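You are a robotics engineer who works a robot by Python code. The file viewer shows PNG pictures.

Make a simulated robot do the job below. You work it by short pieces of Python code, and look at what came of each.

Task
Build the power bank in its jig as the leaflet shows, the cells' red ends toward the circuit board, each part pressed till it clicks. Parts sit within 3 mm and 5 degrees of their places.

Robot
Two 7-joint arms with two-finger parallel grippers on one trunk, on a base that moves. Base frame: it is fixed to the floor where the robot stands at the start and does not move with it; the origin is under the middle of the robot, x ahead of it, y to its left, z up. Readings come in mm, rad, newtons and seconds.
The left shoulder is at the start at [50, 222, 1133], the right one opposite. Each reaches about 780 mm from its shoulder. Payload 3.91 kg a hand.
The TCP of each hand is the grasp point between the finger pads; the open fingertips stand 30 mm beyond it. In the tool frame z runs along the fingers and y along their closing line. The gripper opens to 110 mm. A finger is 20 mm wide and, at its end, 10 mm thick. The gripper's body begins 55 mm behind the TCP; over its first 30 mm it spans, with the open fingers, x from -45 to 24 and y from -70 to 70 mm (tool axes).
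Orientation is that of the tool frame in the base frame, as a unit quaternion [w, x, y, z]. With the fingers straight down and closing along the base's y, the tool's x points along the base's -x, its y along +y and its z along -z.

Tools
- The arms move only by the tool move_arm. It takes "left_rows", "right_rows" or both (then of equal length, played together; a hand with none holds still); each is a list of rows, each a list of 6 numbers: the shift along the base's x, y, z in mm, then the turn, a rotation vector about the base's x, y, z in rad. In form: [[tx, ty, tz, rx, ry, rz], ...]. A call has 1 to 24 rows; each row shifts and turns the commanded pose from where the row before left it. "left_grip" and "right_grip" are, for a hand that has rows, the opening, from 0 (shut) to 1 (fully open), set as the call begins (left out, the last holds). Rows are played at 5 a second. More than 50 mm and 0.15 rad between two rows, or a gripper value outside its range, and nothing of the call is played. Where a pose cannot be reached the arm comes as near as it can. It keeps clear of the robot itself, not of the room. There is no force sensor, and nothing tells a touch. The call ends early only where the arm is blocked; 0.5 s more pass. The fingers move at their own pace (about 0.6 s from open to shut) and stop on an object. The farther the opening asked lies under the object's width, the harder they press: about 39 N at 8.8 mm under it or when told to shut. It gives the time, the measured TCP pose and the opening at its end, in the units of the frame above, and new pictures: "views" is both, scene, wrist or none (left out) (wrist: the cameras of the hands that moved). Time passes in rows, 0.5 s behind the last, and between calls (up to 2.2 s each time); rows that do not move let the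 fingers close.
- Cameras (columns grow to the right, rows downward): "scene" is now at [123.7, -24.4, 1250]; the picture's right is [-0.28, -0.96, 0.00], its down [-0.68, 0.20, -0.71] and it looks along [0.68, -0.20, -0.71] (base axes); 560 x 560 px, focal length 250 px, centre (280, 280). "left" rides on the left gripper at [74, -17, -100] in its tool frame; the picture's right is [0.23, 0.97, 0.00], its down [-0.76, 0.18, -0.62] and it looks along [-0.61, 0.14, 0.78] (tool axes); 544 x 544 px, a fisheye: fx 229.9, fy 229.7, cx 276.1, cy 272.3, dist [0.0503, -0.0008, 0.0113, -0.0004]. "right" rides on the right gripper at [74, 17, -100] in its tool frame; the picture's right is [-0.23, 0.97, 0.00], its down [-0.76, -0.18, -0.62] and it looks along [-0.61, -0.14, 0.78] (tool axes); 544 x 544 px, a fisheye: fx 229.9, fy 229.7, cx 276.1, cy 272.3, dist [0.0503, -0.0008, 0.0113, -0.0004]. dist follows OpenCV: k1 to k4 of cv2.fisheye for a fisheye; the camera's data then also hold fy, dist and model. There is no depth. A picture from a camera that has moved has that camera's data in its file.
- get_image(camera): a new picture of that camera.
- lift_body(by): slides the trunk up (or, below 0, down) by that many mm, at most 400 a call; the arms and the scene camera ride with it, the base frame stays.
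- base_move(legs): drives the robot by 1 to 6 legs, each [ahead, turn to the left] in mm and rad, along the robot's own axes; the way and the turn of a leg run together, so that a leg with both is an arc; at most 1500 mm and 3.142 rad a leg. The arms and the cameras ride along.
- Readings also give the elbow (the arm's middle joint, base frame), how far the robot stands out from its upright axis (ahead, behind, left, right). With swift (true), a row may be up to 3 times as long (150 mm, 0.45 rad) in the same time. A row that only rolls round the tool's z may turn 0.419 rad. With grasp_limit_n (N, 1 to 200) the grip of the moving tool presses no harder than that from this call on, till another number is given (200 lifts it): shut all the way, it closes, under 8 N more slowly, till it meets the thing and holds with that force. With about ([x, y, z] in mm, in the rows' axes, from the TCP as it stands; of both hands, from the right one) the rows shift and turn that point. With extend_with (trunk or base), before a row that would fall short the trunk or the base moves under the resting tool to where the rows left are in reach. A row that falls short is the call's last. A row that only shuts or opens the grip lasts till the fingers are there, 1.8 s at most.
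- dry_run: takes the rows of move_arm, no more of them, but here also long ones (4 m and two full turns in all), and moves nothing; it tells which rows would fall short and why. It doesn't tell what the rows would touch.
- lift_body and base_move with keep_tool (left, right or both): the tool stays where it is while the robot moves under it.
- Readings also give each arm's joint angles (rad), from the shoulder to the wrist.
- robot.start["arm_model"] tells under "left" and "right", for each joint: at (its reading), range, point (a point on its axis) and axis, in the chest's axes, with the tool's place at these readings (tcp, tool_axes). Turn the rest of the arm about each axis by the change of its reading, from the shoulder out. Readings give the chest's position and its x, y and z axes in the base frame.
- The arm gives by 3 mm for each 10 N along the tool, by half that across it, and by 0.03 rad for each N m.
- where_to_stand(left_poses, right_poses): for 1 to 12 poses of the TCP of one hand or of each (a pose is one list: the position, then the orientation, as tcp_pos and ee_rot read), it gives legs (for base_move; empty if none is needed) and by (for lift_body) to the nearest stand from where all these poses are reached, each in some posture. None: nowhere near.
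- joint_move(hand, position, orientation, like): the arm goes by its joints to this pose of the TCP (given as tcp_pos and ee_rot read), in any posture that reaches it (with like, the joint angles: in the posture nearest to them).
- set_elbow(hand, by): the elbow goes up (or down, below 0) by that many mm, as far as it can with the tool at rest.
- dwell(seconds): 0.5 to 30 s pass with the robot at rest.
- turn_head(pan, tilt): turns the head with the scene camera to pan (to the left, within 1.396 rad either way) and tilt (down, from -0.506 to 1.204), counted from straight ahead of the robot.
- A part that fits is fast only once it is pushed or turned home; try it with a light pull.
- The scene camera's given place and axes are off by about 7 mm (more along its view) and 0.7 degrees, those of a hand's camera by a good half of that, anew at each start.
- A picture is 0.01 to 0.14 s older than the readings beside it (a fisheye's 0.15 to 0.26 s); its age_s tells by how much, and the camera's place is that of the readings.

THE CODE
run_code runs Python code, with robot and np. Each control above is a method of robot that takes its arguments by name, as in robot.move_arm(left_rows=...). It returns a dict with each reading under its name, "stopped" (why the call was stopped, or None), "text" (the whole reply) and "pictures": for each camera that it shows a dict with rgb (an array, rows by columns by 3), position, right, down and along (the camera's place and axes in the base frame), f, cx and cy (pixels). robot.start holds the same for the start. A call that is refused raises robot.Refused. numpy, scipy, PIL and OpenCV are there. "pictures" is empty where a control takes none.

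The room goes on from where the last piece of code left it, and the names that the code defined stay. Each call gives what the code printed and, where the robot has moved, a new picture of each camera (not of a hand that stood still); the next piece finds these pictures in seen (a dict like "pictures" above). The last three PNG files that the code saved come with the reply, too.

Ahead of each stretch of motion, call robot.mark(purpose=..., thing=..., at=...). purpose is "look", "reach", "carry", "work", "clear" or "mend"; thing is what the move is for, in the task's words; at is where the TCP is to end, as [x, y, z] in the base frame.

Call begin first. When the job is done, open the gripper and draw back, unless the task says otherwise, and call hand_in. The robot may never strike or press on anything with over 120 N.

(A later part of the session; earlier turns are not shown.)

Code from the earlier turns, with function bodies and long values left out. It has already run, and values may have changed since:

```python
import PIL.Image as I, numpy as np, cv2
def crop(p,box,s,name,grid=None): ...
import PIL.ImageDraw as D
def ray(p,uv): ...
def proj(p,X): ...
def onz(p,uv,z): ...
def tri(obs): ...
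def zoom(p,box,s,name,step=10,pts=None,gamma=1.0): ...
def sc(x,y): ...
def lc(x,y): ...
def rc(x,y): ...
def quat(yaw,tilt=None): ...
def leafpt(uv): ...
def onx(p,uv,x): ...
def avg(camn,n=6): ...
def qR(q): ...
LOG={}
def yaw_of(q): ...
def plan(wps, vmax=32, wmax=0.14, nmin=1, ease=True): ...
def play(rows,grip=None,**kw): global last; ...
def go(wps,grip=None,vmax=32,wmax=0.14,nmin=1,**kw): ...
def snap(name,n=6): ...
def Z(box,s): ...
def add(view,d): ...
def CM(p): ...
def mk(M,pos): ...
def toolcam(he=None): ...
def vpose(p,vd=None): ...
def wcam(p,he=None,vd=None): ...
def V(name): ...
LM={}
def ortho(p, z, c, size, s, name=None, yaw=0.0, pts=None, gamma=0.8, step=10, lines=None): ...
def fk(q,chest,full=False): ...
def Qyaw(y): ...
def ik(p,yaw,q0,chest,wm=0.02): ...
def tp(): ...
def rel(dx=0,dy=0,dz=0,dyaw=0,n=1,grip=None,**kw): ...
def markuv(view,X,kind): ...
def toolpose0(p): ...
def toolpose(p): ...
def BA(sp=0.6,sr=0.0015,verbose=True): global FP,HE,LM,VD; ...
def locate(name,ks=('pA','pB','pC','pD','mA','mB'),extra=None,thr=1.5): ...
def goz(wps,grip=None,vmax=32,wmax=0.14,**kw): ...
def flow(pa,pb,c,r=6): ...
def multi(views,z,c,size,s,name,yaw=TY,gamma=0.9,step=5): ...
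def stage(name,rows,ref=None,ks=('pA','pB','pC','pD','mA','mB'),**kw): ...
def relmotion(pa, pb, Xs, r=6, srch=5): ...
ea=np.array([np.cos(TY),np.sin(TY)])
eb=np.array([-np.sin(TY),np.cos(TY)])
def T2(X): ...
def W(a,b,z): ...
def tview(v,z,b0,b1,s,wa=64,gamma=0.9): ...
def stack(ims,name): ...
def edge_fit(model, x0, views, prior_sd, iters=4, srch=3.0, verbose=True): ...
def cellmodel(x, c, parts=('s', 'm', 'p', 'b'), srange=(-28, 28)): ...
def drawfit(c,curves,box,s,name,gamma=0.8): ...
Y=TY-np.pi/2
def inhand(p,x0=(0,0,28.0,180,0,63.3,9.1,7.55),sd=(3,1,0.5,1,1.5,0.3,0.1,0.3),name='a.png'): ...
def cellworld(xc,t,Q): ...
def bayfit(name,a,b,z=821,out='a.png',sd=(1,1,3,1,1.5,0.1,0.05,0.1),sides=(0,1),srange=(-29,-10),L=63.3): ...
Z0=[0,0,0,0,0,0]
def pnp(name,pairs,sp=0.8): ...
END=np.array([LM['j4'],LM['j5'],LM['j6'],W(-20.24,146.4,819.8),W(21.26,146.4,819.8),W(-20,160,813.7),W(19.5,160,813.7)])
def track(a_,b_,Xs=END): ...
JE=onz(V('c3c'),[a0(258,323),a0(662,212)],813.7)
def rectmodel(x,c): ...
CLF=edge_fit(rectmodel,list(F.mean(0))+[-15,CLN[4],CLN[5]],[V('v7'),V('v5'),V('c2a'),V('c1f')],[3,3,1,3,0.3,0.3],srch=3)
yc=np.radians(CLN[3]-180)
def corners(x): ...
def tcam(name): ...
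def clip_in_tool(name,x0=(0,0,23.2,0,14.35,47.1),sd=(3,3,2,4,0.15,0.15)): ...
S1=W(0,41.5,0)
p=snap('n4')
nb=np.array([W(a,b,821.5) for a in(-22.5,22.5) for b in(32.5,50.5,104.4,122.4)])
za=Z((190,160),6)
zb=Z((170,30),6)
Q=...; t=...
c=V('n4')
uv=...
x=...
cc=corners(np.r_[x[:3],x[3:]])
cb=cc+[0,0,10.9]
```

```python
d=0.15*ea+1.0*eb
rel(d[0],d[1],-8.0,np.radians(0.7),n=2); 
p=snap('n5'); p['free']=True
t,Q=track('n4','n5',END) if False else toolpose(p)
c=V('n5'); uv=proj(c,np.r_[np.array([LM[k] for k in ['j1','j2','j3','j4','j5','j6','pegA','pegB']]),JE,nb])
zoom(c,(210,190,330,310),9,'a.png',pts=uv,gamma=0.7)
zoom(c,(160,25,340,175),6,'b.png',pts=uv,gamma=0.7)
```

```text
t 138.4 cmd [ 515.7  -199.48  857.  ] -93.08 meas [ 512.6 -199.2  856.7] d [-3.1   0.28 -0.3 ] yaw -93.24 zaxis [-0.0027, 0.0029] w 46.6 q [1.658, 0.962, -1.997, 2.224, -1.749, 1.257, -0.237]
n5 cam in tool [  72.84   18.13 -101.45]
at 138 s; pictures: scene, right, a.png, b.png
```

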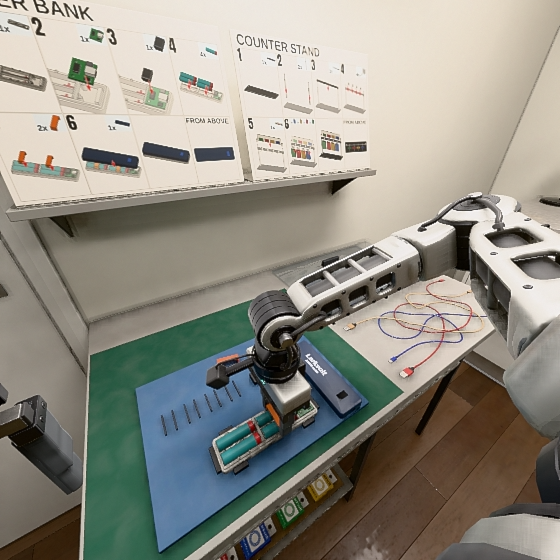

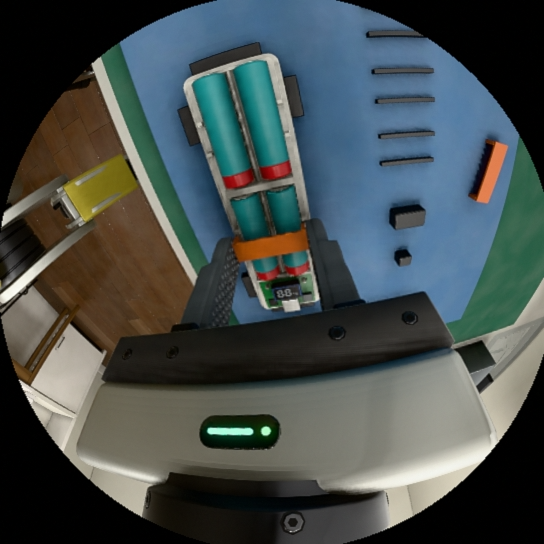

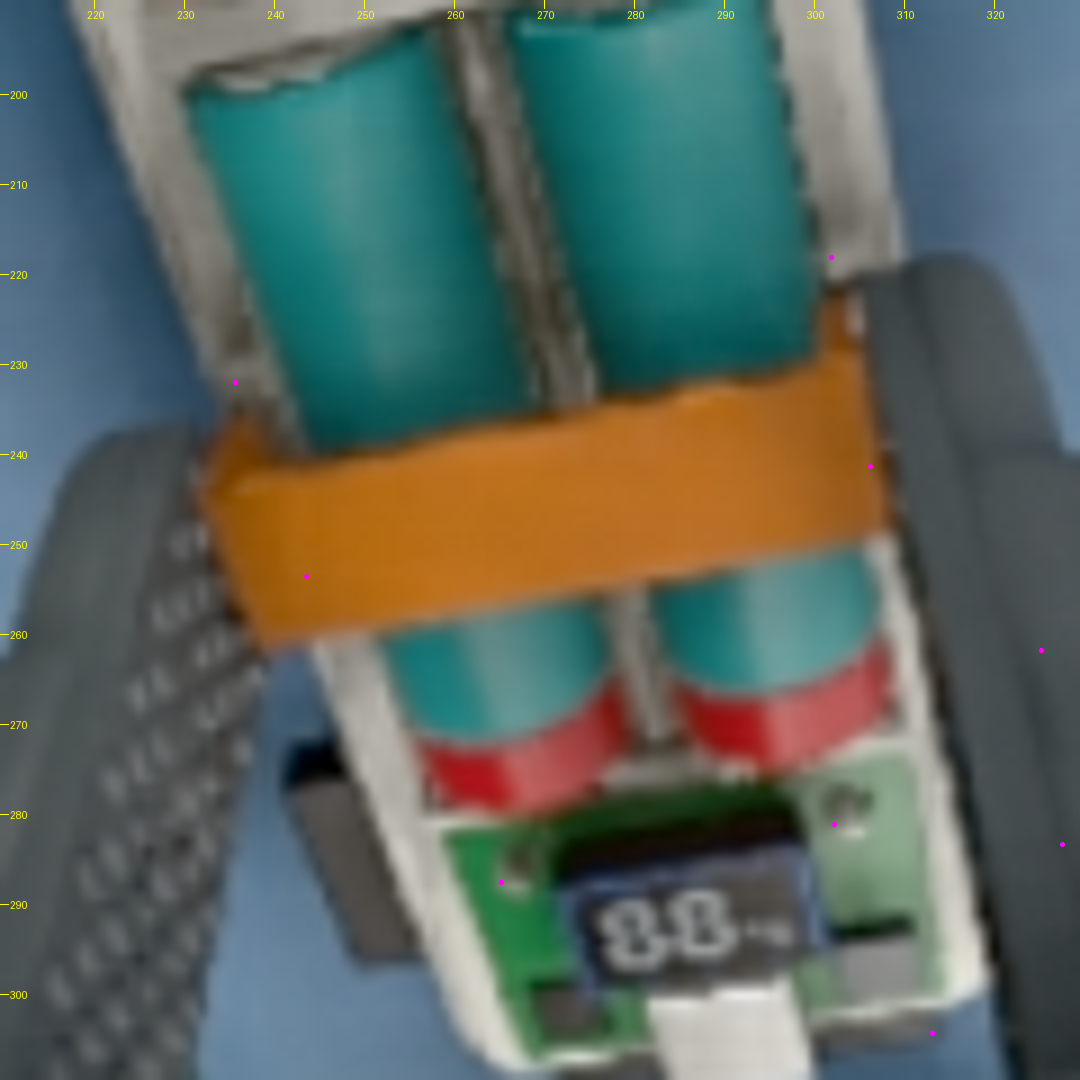

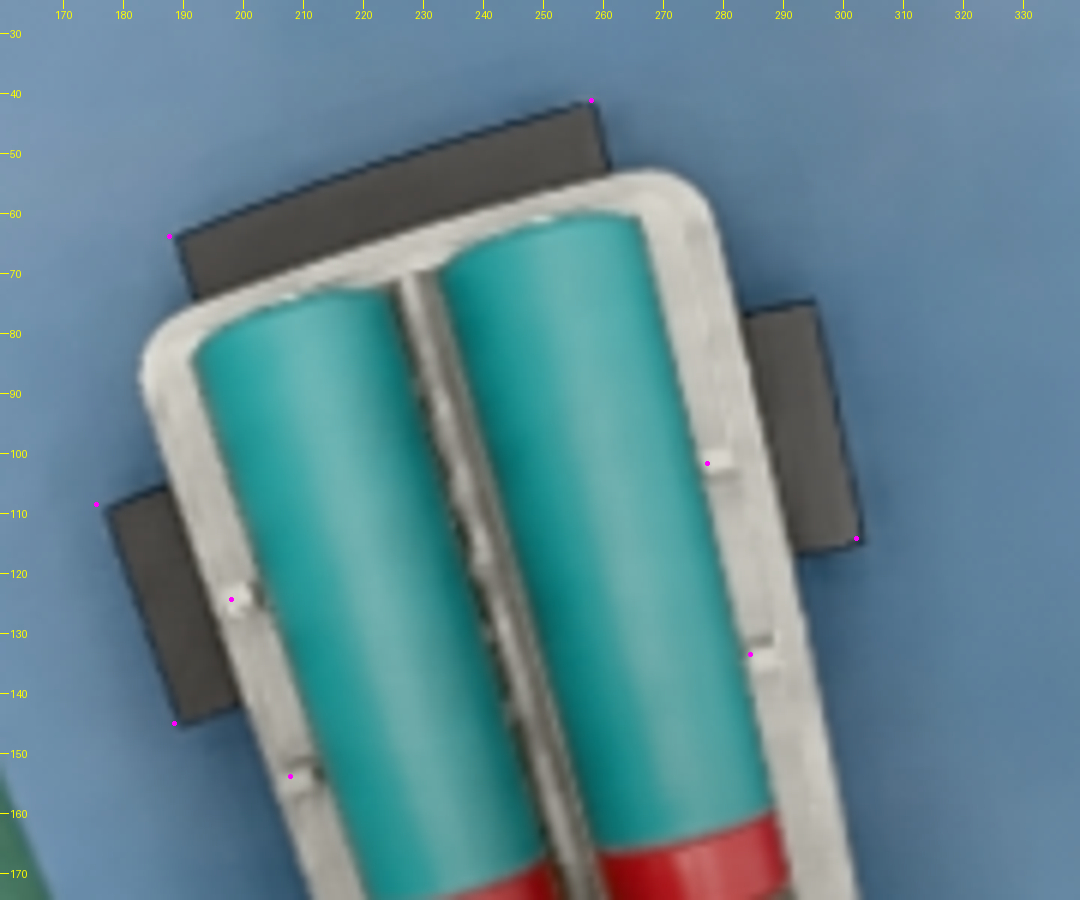

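```python
p=snap('n5'); p['free']=True
za=Z((210,190),9); zb=Z((160,25),6)
t,Q=pnp('n5',[(JE[0],zb(173,236)),(JE[1],zb(596,100)),(LM['j4'],zb(104,509)),(LM['j5'],zb(181,728)),(LM['j6'],zb(864,542)),(LM['pegA'],za(519,876)),(LM['pegB'],za(850,818))])
c=V('n5')
x=clip_in_tool('n5',sd=(3,3,0.01,4,0.15,0.15),x0=(0,0,23.2,0,14.35,47.1))
print('clip top centre',T2(t+Q@(x[:3]+[-0.25,0,0])))
print([T2(X).tolist() for X in onz(c,np.array([zb(238,601),zb(299,779),zb(720,462),zb(764,658)]),821.5)])
zoom(c,(220,205,320,270),11,'a.png',gamma=0.7)
```

```text
n5 cam in tool [  72.84   18.13 -101.45]
n5 tool [ 513.24 -198.89  857.08] tray [ -1.32  42.49 857.08] -cmd [-2.46  0.59  0.08] yaw -93.5 res [[0.3, 0.5], [0.1, 0.2], [-0.1, -0.4], [0.2, -0.5], [-0.2, -0.6], [-0.3, 0.5], [-0.2, 0.5]]
  fit [-0.86 -0.28 23.2   1.02 14.78 47.13] n 48 med|r| 0.14
clip top centre [ -1.61  41.4  833.88]
[[-22.56, 122.47, 821.5], [-22.55, 104.29, 821.5], [23.01, 122.43, 821.5], [22.91, 103.95, 821.5]]
at 138 s; pictures: a.png
```

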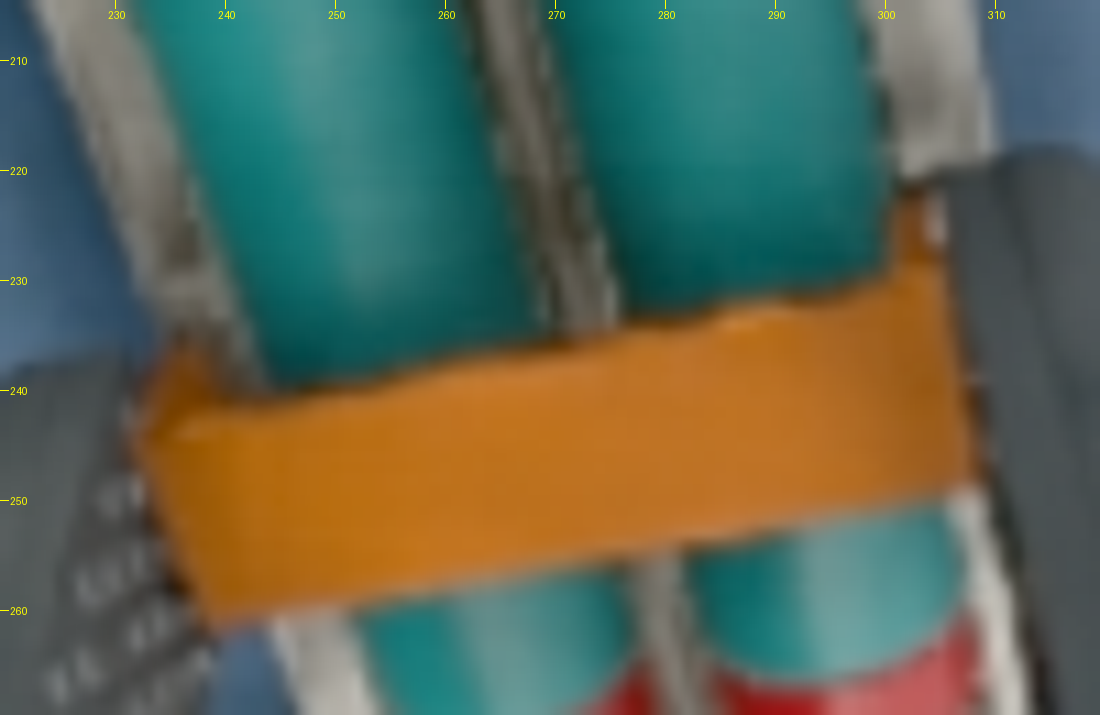

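```python
d=1.8*ea
play([[d[0],d[1],-0.3,0,0,0.003],[0,0,-1.2,0,0,0],Z0])
p=snap('n6')
ST3=np.array([JE[0],JE[1],LM['j4'],LM['j5'],LM['j6'],W(34.8,138,813.7),LM['sm'],LM['bg']])
t,Q=track('n5','n6',ST3)
x=clip_in_tool('n6',sd=(3,3,0.01,4,0.15,0.15),x0=(0,0,23.2,0,14.35,47.1))
print('clip top centre',T2(t+Q@(x[:3]+[-0.25,0,0])),'yaw',np.degrees(np.arctan2(-Q[0,1],Q[1,1])))
zoom(V('n6'),(220,205,320,270),11,'a.png',gamma=0.7)
```

```text
t 139.1 cmd [ 517.5 -199.6  855.5] -92.91 meas [ 513.8 -199.   855.7] d [-3.7  0.6  0.2] yaw -93.24 zaxis [-0.0027, 0.0029] w 46.6 q [1.655, 0.96, -1.997, 2.215, -1.749, 1.255, -0.241]
n6 cam in tool [  71.45   18.31 -101.66]
n6 moved [ 2.33  0.01 -1.19] rot [ 0.05 -0.02 -0.12] res 0.45 tool [ 515.55 -198.91  855.89] -cmd [-1.95  0.69  0.39]
  fit [-0.89 -0.29 23.2   0.89 14.77 47.15] n 48 med|r| 0.1
clip top centre [  0.7   41.52 832.69] yaw -93.62508965211619
at 139 s; pictures: scene, a.png
```

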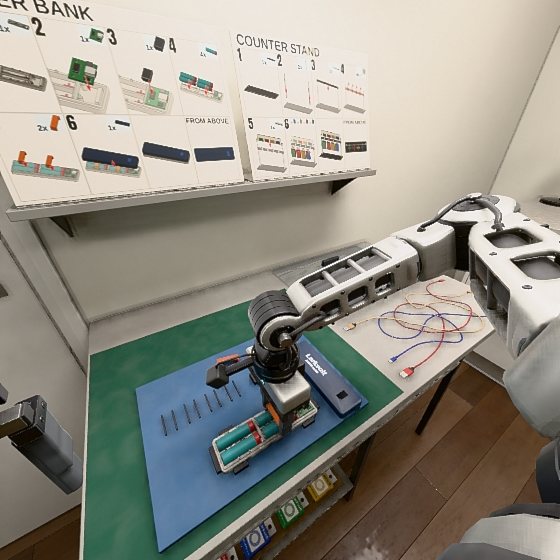

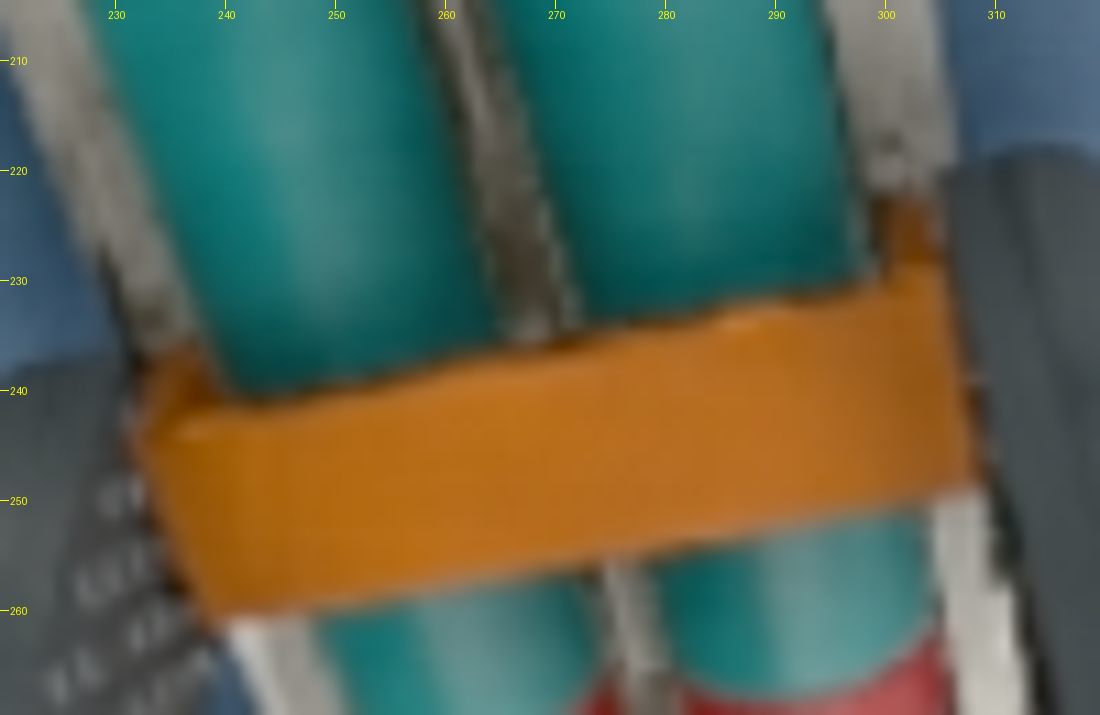

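```python
d=-0.4*ea
play([[d[0],d[1],-1.5,0,0,0.0],[0,0,-1.7,0,0,0],Z0])
p=snap('n7')
t,Q=track('n6','n7',ST3)
x=clip_in_tool('n7',sd=(3,3,0.01,4,0.15,0.15),x0=(0,0,23.2,0,14.35,47.1))
print('clip top centre',T2(t+Q@(x[:3]+[-0.25,0,0])),'yaw',np.degrees(np.arctan2(-Q[0,1],Q[1,1])))
zoom(V('n7'),(220,205,320,270),11,'a.png',gamma=0.7)
```

```text
t 139.8 cmd [ 517.1  -199.57  852.3 ] -92.91 meas [ 514.9 -200.4  854. ] d [-2.2  -0.83  1.7 ] yaw -92.75 zaxis [-0.0014, -0.0014] w 46.6 q [1.649, 0.958, -2.0, 2.213, -1.759, 1.253, -0.246]
n7 cam in tool [  73.88   17.42 -100.83]
n7 moved [-0.3  -0.96 -1.97] rot [0.02 0.02 0.07] res 0.09 tool [ 515.27 -199.88  853.92] -cmd [-1.83 -0.3   1.62]
  fit [-0.92 -0.29 23.2   0.79 14.72 47.15] n 48 med|r| 0.1
clip top centre [  0.47  40.51 830.72] yaw -93.55631104923557
at 140 s; pictures: scene, a.png
```

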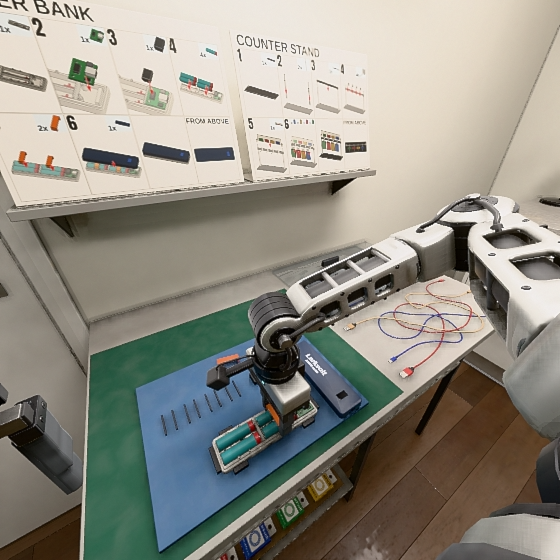

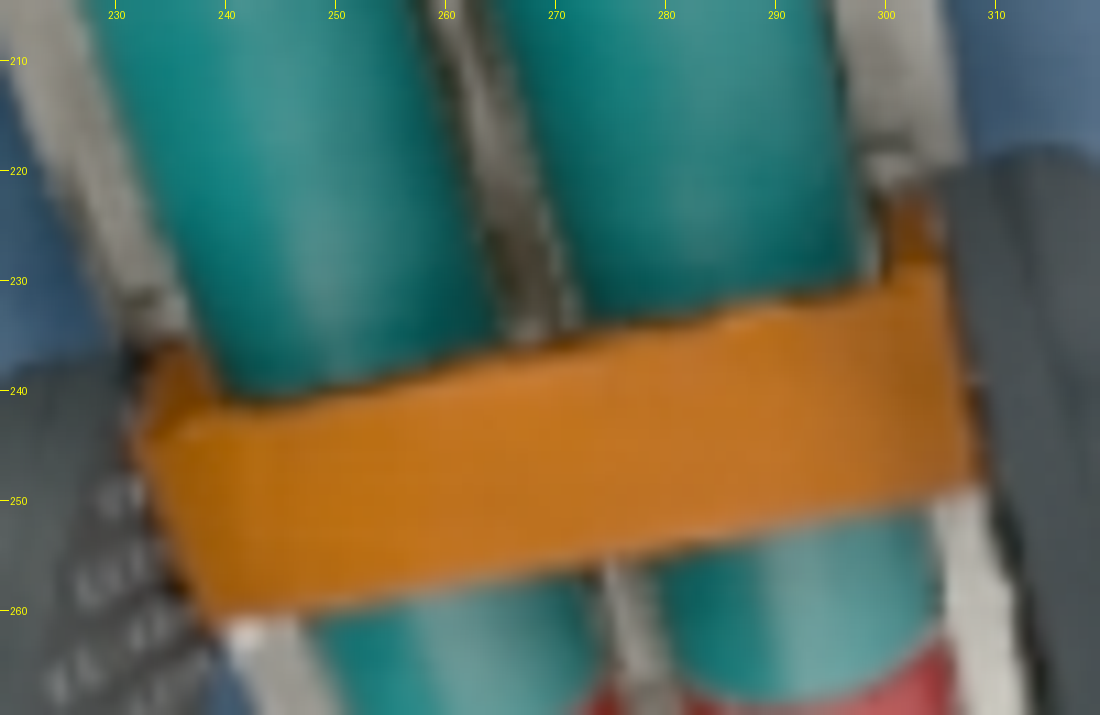

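```python
robot.mark(purpose='work',thing='first clip',at=[float(S1[0]),float(S1[1]),853.5])
play([[-0.2,0.1,-3.0,0,0,0.0],[0,0,-3.0,0,0,0],Z0,Z0])
p=snap('n8')
t,Q=track('n7','n8',ST3)
x=clip_in_tool('n8',sd=(3,3,0.01,4,0.15,0.15),x0=(0,0,23.2,0,14.35,47.1))
print('clip top centre',T2(t+Q@(x[:3]+[-0.25,0,0])),'yaw',np.degrees(np.arctan2(-Q[0,1],Q[1,1])))
zoom(V('n8'),(220,205,320,270),11,'a.png',gamma=0.7)
```

```text
t 140.7 cmd [ 516.9  -199.47  846.3 ] -92.91 meas [ 514.6 -200.3  853.5] d [-2.3  -0.83  7.2 ] yaw -92.75 zaxis [-0.0014, -0.0014] w 46.6 q [1.646, 0.956, -1.998, 2.211, -1.761, 1.253, -0.248]
n8 cam in tool [  72.38   17.3  -100.63]
n8 moved [-0.53  0.13 -0.99] rot [-0.18 -0.3   0.42] res 0.13 tool [ 514.55 -199.64  852.92] -cmd [-2.35 -0.16  6.62]
  fit [-0.92 -0.29 23.2   0.98 14.67 47.16] n 48 med|r| 0.14
clip top centre [ -0.13  40.64 829.72] yaw -93.13775285319485
at 141 s; pictures: scene, a.png
```

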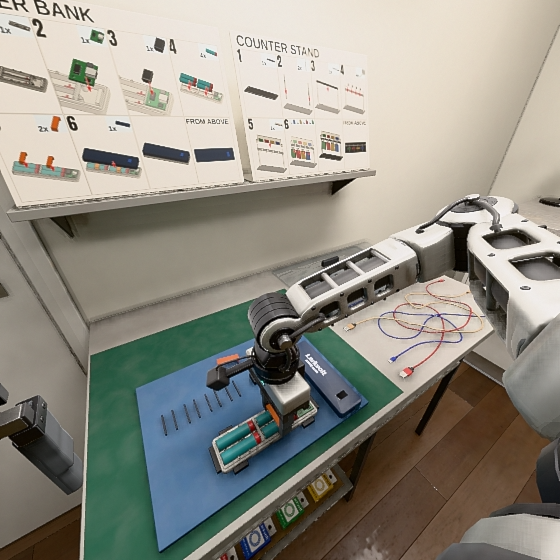

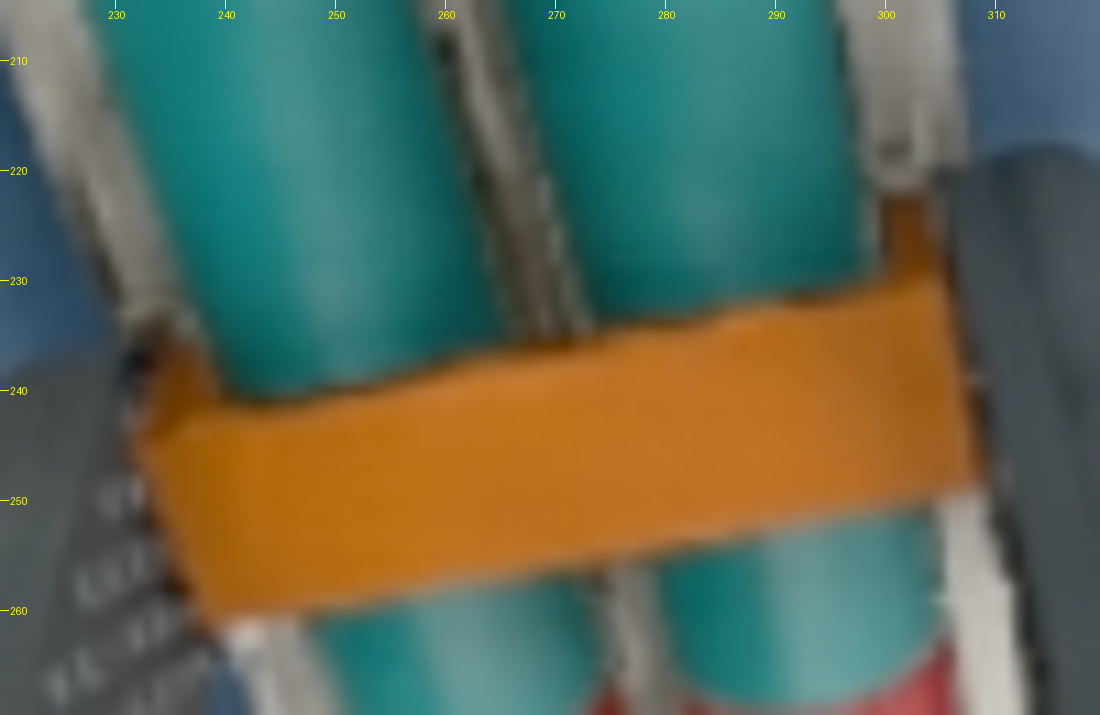

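```python
play([[-0.3,-0.1,4.5,0,0,0.0],[0,0,4.3,0,0,0],Z0,Z0])
p=snap('n9')
t,Q=track('n8','n9',ST3)
TRY=np.array([W(a,b,821.5) for a in(-22.5,22.5) for b in(104.1,122.6)]+[W(-11.2,88,827.8),W(11.2,88,827.8),W(-20,77.5,823.3),W(20,77.5,823.3),W(-11.2,15,827.8),W(11.2,15,827.8),LM['pegA'],LM['pegB'],W(0,-8,830)])
print('hand vs tray',relmotion(LOG['n8'],LOG['n9'],TRY,r=5))
x=clip_in_tool('n9',sd=(3,3,0.01,4,0.15,0.15),x0=(0,0,23.2,0,14.35,47.1))
zoom(V('n9'),(220,205,320,270),11,'a.png',gamma=0.7)
```

```text
t 141.6 cmd [ 516.6  -199.57  855.1 ] -92.91 meas [ 514.4 -198.5  855.7] d [-2.2   1.07  0.6 ] yaw -92.59 zaxis [0.0056, -0.003] w 46.6 q [1.651, 0.962, -1.993, 2.222, -1.759, 1.26, -0.243]
n9 cam in tool [  70.85   19.38 -100.78]
n9 moved [-0.02 -0.04  2.22] rot [ 0.13 -0.35 -0.06] res 0.22 tool [ 514.32 -199.76  855.14] -cmd [-2.27 -0.18  0.04]
hand vs tray (array([ 0.21, -0.01,  2.38]), array([-0.06, -0.57,  0.09]), np.float64(0.16730517376524492))
  fit [-0.97 -0.27 23.2   0.88 14.59 47.16] n 48 med|r| 0.11
at 142 s; pictures: scene, a.png
```

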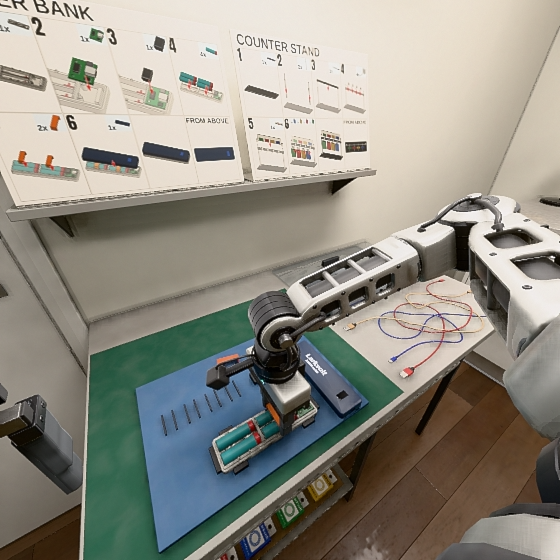

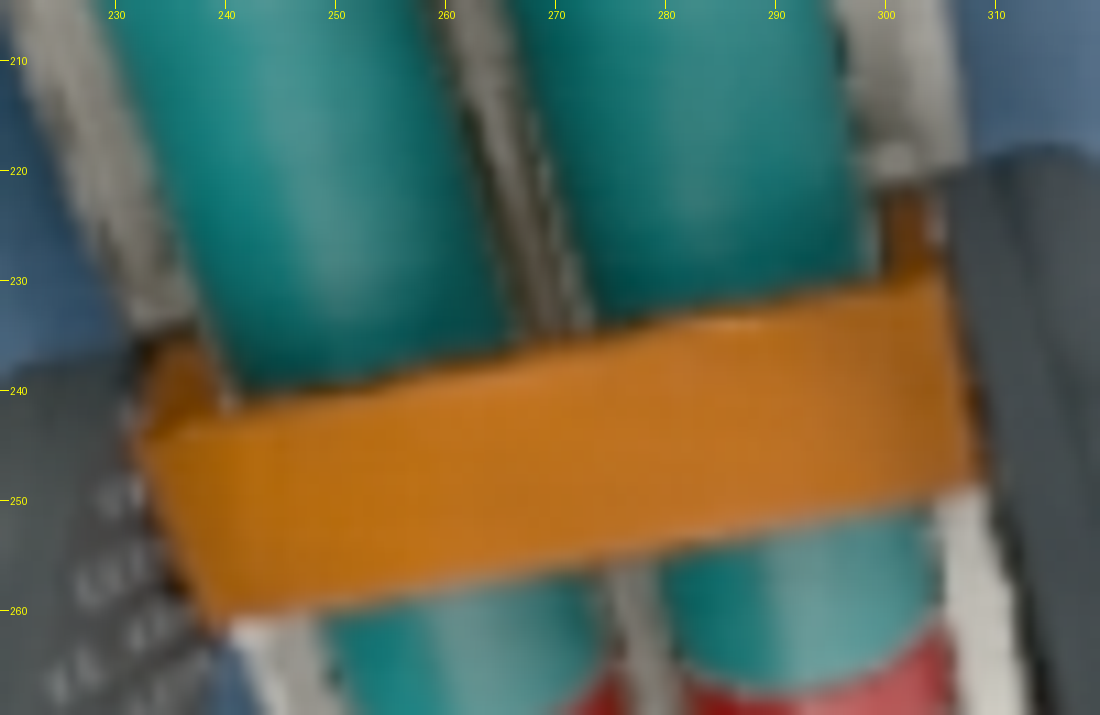

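```python
ims=[]
for v,X in [('n2',W(-22.5,41.5,821.5)),('n2',W(22.5,41.5,821.5)),('n2',W(-22.5,113.4,821.5)),('n2',W(22.5,113.4,821.5)),('c2j',W(-22.5,41.5,821.5)),('c2j',W(22.5,41.5,821.5)),('c4c',W(-22.5,113.4,821.5)),('c4c',W(22.5,113.4,821.5)),('n1',W(22.5,113.4,821.5))]:
    c=V(v); u=np.round(proj(c,X)[0]).astype(int)
    im=zoom(c,(u[0]-22,u[1]-22,u[0]+22,u[1]+22),9,'t.png',gamma=1.6); D.Draw(im).text((150,380),v+' %s'%T2(X),fill=(255,0,0)); ims.append(im); print(v,u-22,np.round(c['position'],1),T2(c['position']))
o=I.new('RGB',(396*3,396*3))
for i,im in enumerate(ims): o.paste(im,((i%3)*396,(i//3)*396))
o.save('a.png')
import os; os.remove('t.png')
```

```text
n2 [227 188] [ 538.1 -226.4  942.1] [ 25.33  16.7  942.13]
n2 [205 109] [ 538.1 -226.4  942.1] [ 25.33  16.7  942.13]
n2 [123 214] [ 538.1 -226.4  942.1] [ 25.33  16.7  942.13]
n2 [ 92 151] [ 538.1 -226.4  942.1] [ 25.33  16.7  942.13]
c2j [235 207] [ 528.9 -125.7  973.3] [  9.5  116.53 973.3 ]
c2j [295 195] [ 528.9 -125.7  973.3] [  9.5  116.53 973.3 ]
c4c [235 213] [533.2 -54.1 963.7] [  9.01 188.31 963.73]
c4c [297 200] [533.2 -54.1 963.7] [  9.01 188.31 963.73]
n1 [105 143] [ 537.2 -227.5  959.2] [ 24.51  15.49 959.24]
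at 142 s; pictures: a.png
```

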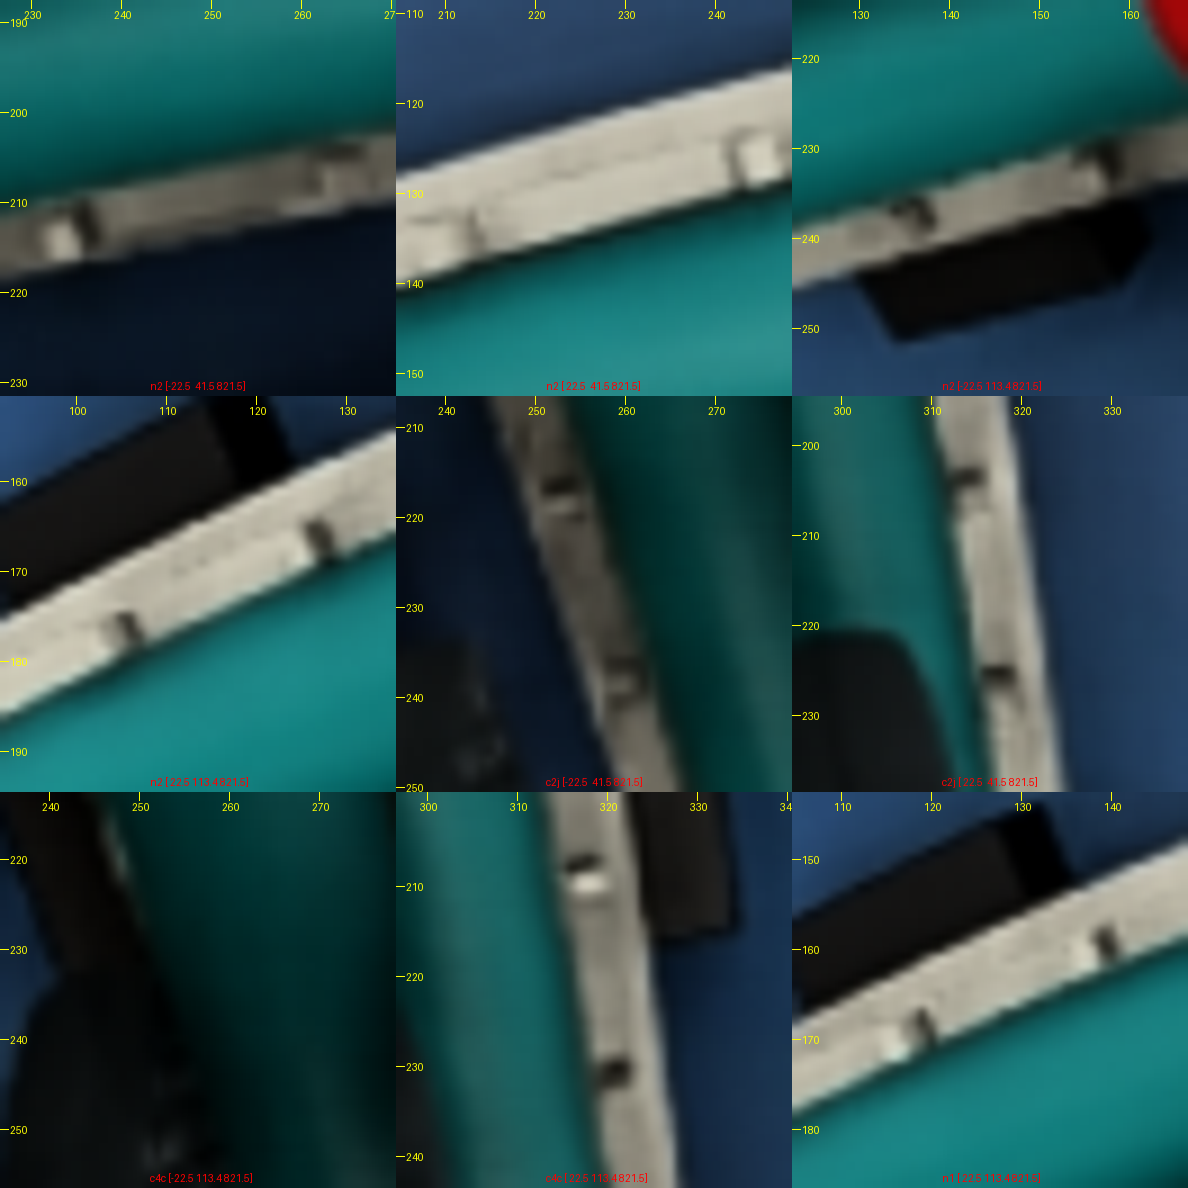

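```python
for obs in [[('c4c',(317.7,209.8)),('n1',(116.2,170.0)),('n2',(102.8,177.3))],[('n2',(233.3,214.0)),('c2j',(253,218.7))],[('n2',(264.5,207.6)),('c2j',(259.7,238.7))],[('n2',(208.5,135.8)),('c2j',(314.2,205.8))],[('n2',(244.5,126.3)),('c2j',(317.7,227.9))],[('c4c',(320.9,232.8)),('n1',(136.8,160.4)),('n2',(124.3,167.3))]]:
    X,r=tri([(V(v),np.array(u)) for v,u in obs]); print(T2(X),r)
# far clip side view in n4
c=V('n4'); cc=corners(CLF); cb=cc.copy(); cb[:,2]=808
zoom(c,(455,122,510,202),12,'a.png',pts=proj(c,np.r_[cc,cb]),gamma=0.7)
c=V('n2'); cc=corners(np.array([464.91,-203.05,818.95,-1.92,14.3,47.1])); cb=cc.copy(); cb[:,2]=808
zoom(c,(220,205,320,275),11,'b.png',pts=proj(c,np.r_[cc,cb]),gamma=0.7)
zoom(V('n3'),(220,205,320,275),11,'c.png',pts=proj(c,np.r_[cc,cb]),gamma=0.7)
```

```text
[ 22.64 122.82 821.8 ] [array([ 0.1, -0.1]), array([ 0.1, -0.4]), array([-0. ,  0.5])]
[-22.47  50.95 822.35] [array([0. , 0.1]), array([ 0.1, -0. ])]
[-22.75  32.92 821.22] [array([-0.1, -0.3]), array([-0.2,  0.1])]
[ 22.28  50.93 822.58] [array([0.3, 0.6]), array([ 0.4, -0.1])]
[ 22.16  32.53 821.93] [array([0.2, 0.4]), array([ 0.3, -0.1])]
[ 22.56 104.79 821.82] [array([ 0.4, -0.1]), array([ 0.2, -0. ]), array([0. , 0.4])]
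at 142 s; pictures: a.png, b.png, c.png
```

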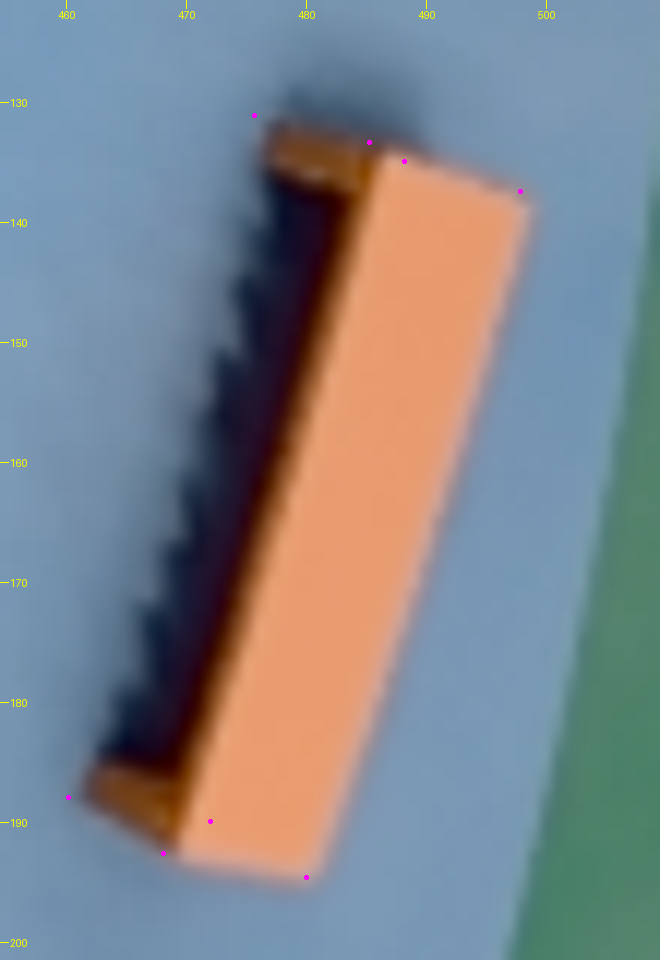

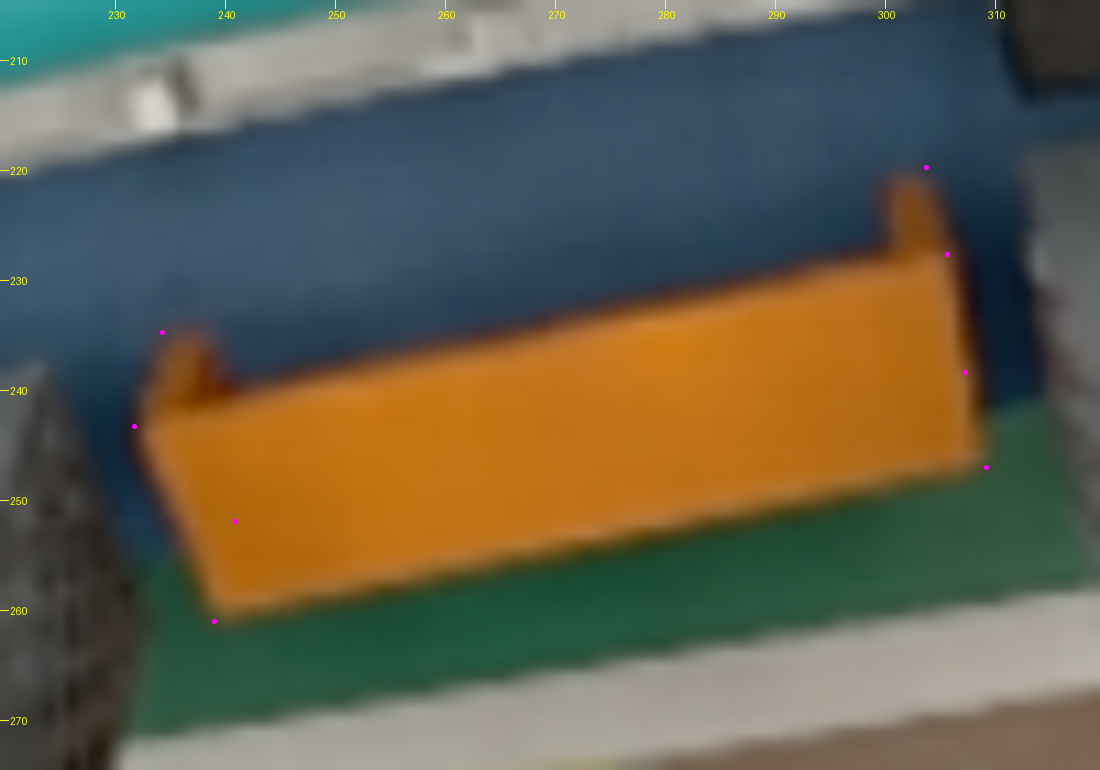

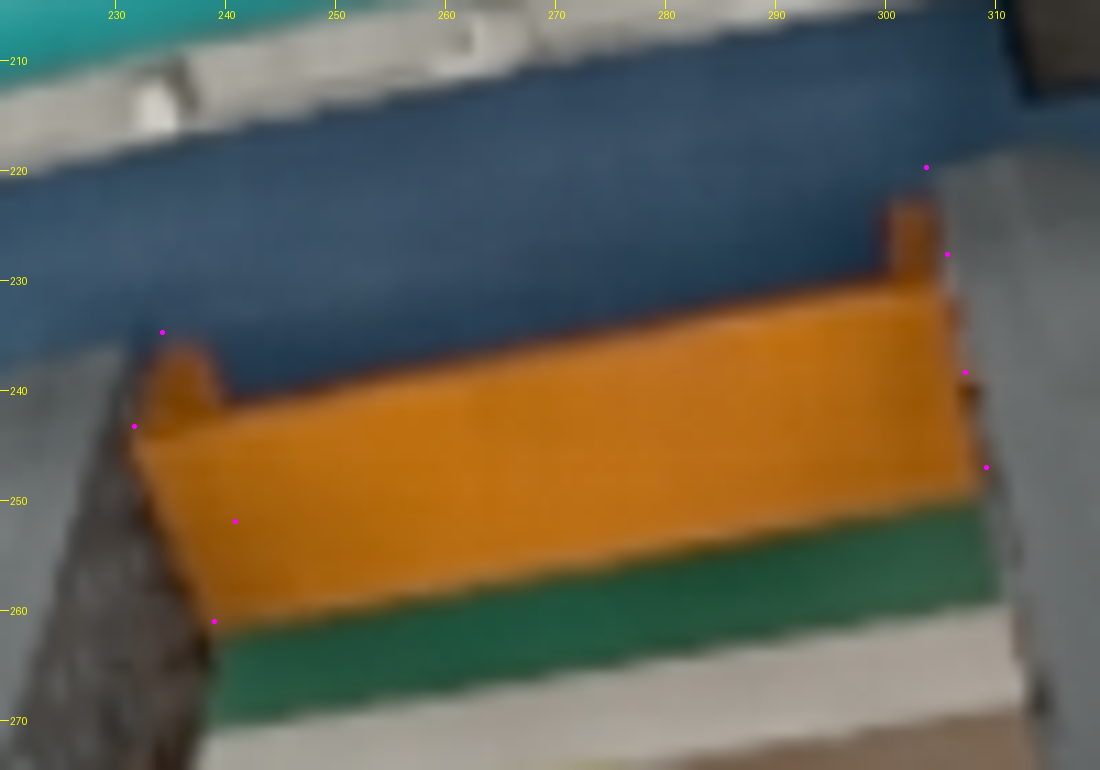

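```python
robot.mark(purpose='mend',thing='first clip',at=[float(S1[0]),float(S1[1]),856])
play([[0,0,-2.2,0,0,0]])
play([Z0,[0,0,0,0,0,-0.006],[0.1,0.2,3.2,0,0,0],Z0],grip=53/110)
p=snap('n10')
t,Q=track('n9','n10',ST3)
c=V('n10')
for zz in (830.7,832.0):
    x=edge_fit(rectmodel,[S1[0],S1[1],zz,86.2,14.5,47.1],[c],[2,2,0.01,3,0.3,0.3]); print(T2(x[:3]))
x=edge_fit(rectmodel,[S1[0],S1[1],831,86.2,14.5,47.1],[c],[2,2,2,3,0.15,0.1]); print(T2(x[:3]))
zoom(V('n10'),(220,205,320,270),11,'a.png',gamma=0.7)
```

```text
t 142.1 cmd [ 516.6  -199.57  852.9 ] -92.91 meas [ 515.2 -200.4  854.1] d [-1.4  -0.83  1.2 ] yaw -92.59 zaxis [0.0056, -0.003] w 46.6 q [1.648, 0.96, -1.995, 2.218, -1.765, 1.257, -0.243]
t 143.3 cmd [ 516.7  -199.37  856.1 ] -93.25 meas [ 514.5 -199.   857.2] d [-2.2   0.37  1.1 ] yaw -93.24 zaxis [0.0028, -0.0001] w 52.3 q [1.651, 0.958, -1.988, 2.22, -1.756, 1.264, -0.232]
n10 cam in tool [  73.58   17.15 -100.85]
n10 moved [ 0.25  0.8  -0.57] rot [ 0.16 -0.07 -0.55] res 0.11 tool [ 514.53 -199.05  854.57] -cmd [-2.16  0.33 -1.53]
  fit [ 513.76 -200.35  830.7    84.55   14.47   47.47] n 48 med|r| 0.13
[ -0.7   41.08 830.7 ]
  fit [ 514.03 -199.58  832.     84.55   14.34   47.02] n 48 med|r| 0.12
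[ -0.48  41.86 832.  ]
  fit [ 513.95 -199.79  831.65   84.59   14.41   47.11] n 48 med|r| 0.13
[ -0.54  41.65 831.65]
at 143 s; pictures: scene, right, a.png
```

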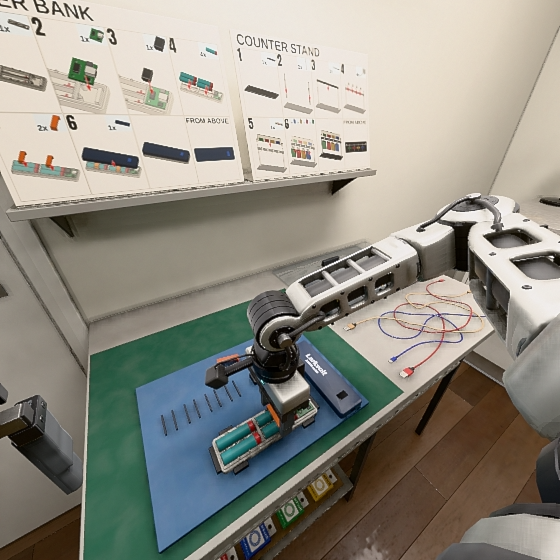

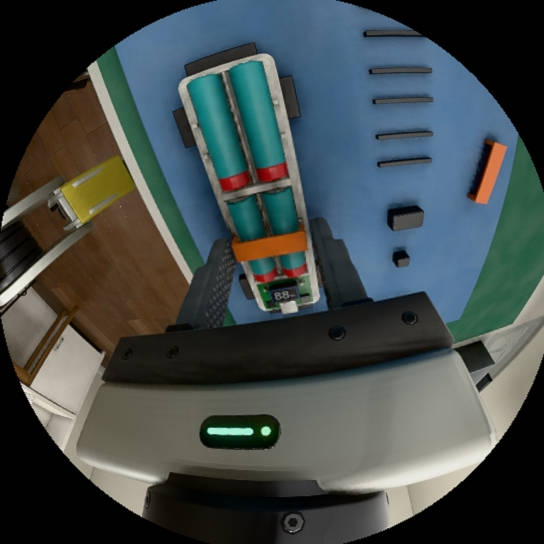

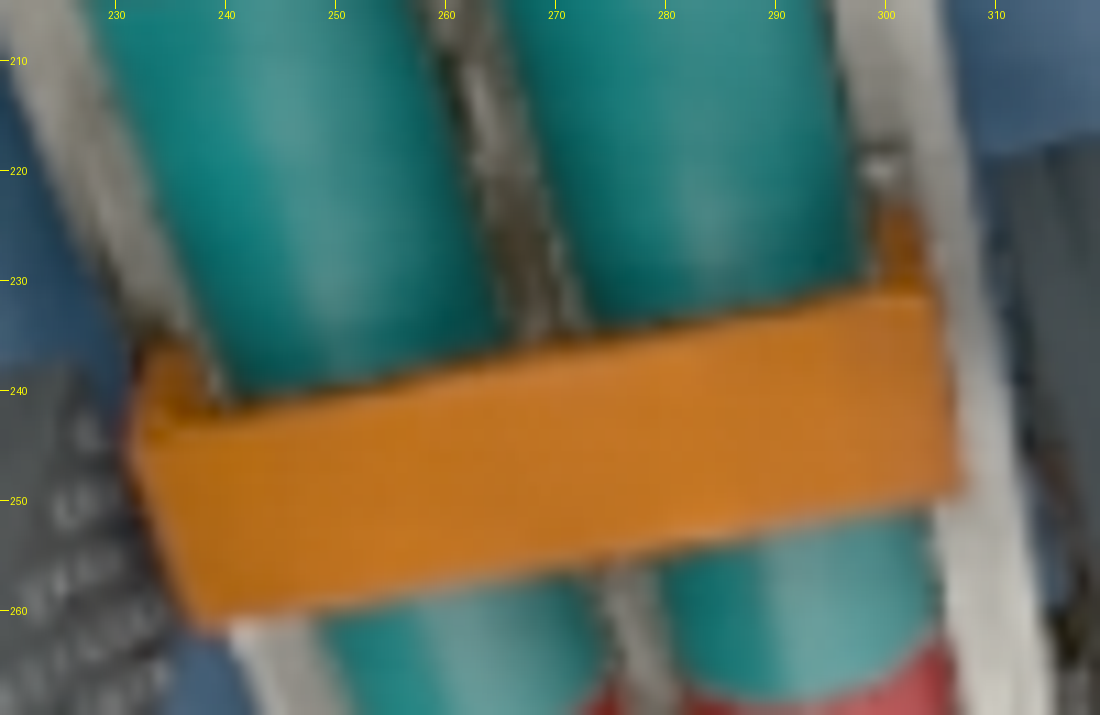

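```python
p=snap('n10',8); print(p['age_s'] if 'age_s' in p else None, p['position'])
t,Q=track('n9','n10',ST3)
t,Q=track('n5','n10',ST3)
c=V('n10')
x=edge_fit(rectmodel,[S1[0],S1[1],831,86.2,14.5,47.1],[c],[2,2,2,3,0.15,0.1]); print(T2(x[:3]))
uv=proj(c,np.r_[np.array([LM[k] for k in ['j1','j2','j3','j4','j5','j6','pegA','pegB']]),JE,nb])
zoom(c,(210,190,330,310),9,'a.png',pts=uv,gamma=0.7)
zoom(c,(160,25,340,175),6,'b.png',pts=uv,gamma=0.7)
```

```text
n10 cam in tool [  73.58   17.15 -100.85]
0.171 [ 535.5 -126.5  958.1]
n10 moved [ 0.25  0.8  -0.57] rot [ 0.16 -0.07 -0.55] res 0.11 tool [ 514.53 -199.05  854.57] -cmd [-2.17  0.33 -1.53]
n10 moved [ 2.08  0.02 -1.81] rot [-0.26 -0.25 -0.08] res 0.17 tool [ 515.16 -198.71  855.27] -cmd [-1.53  0.66 -0.83]
  fit [ 514.39 -199.57  832.47   84.94   14.45   47.11] n 48 med|r| 0.13
[ -0.12  41.89 832.47]
at 143 s; pictures: a.png, b.png
```

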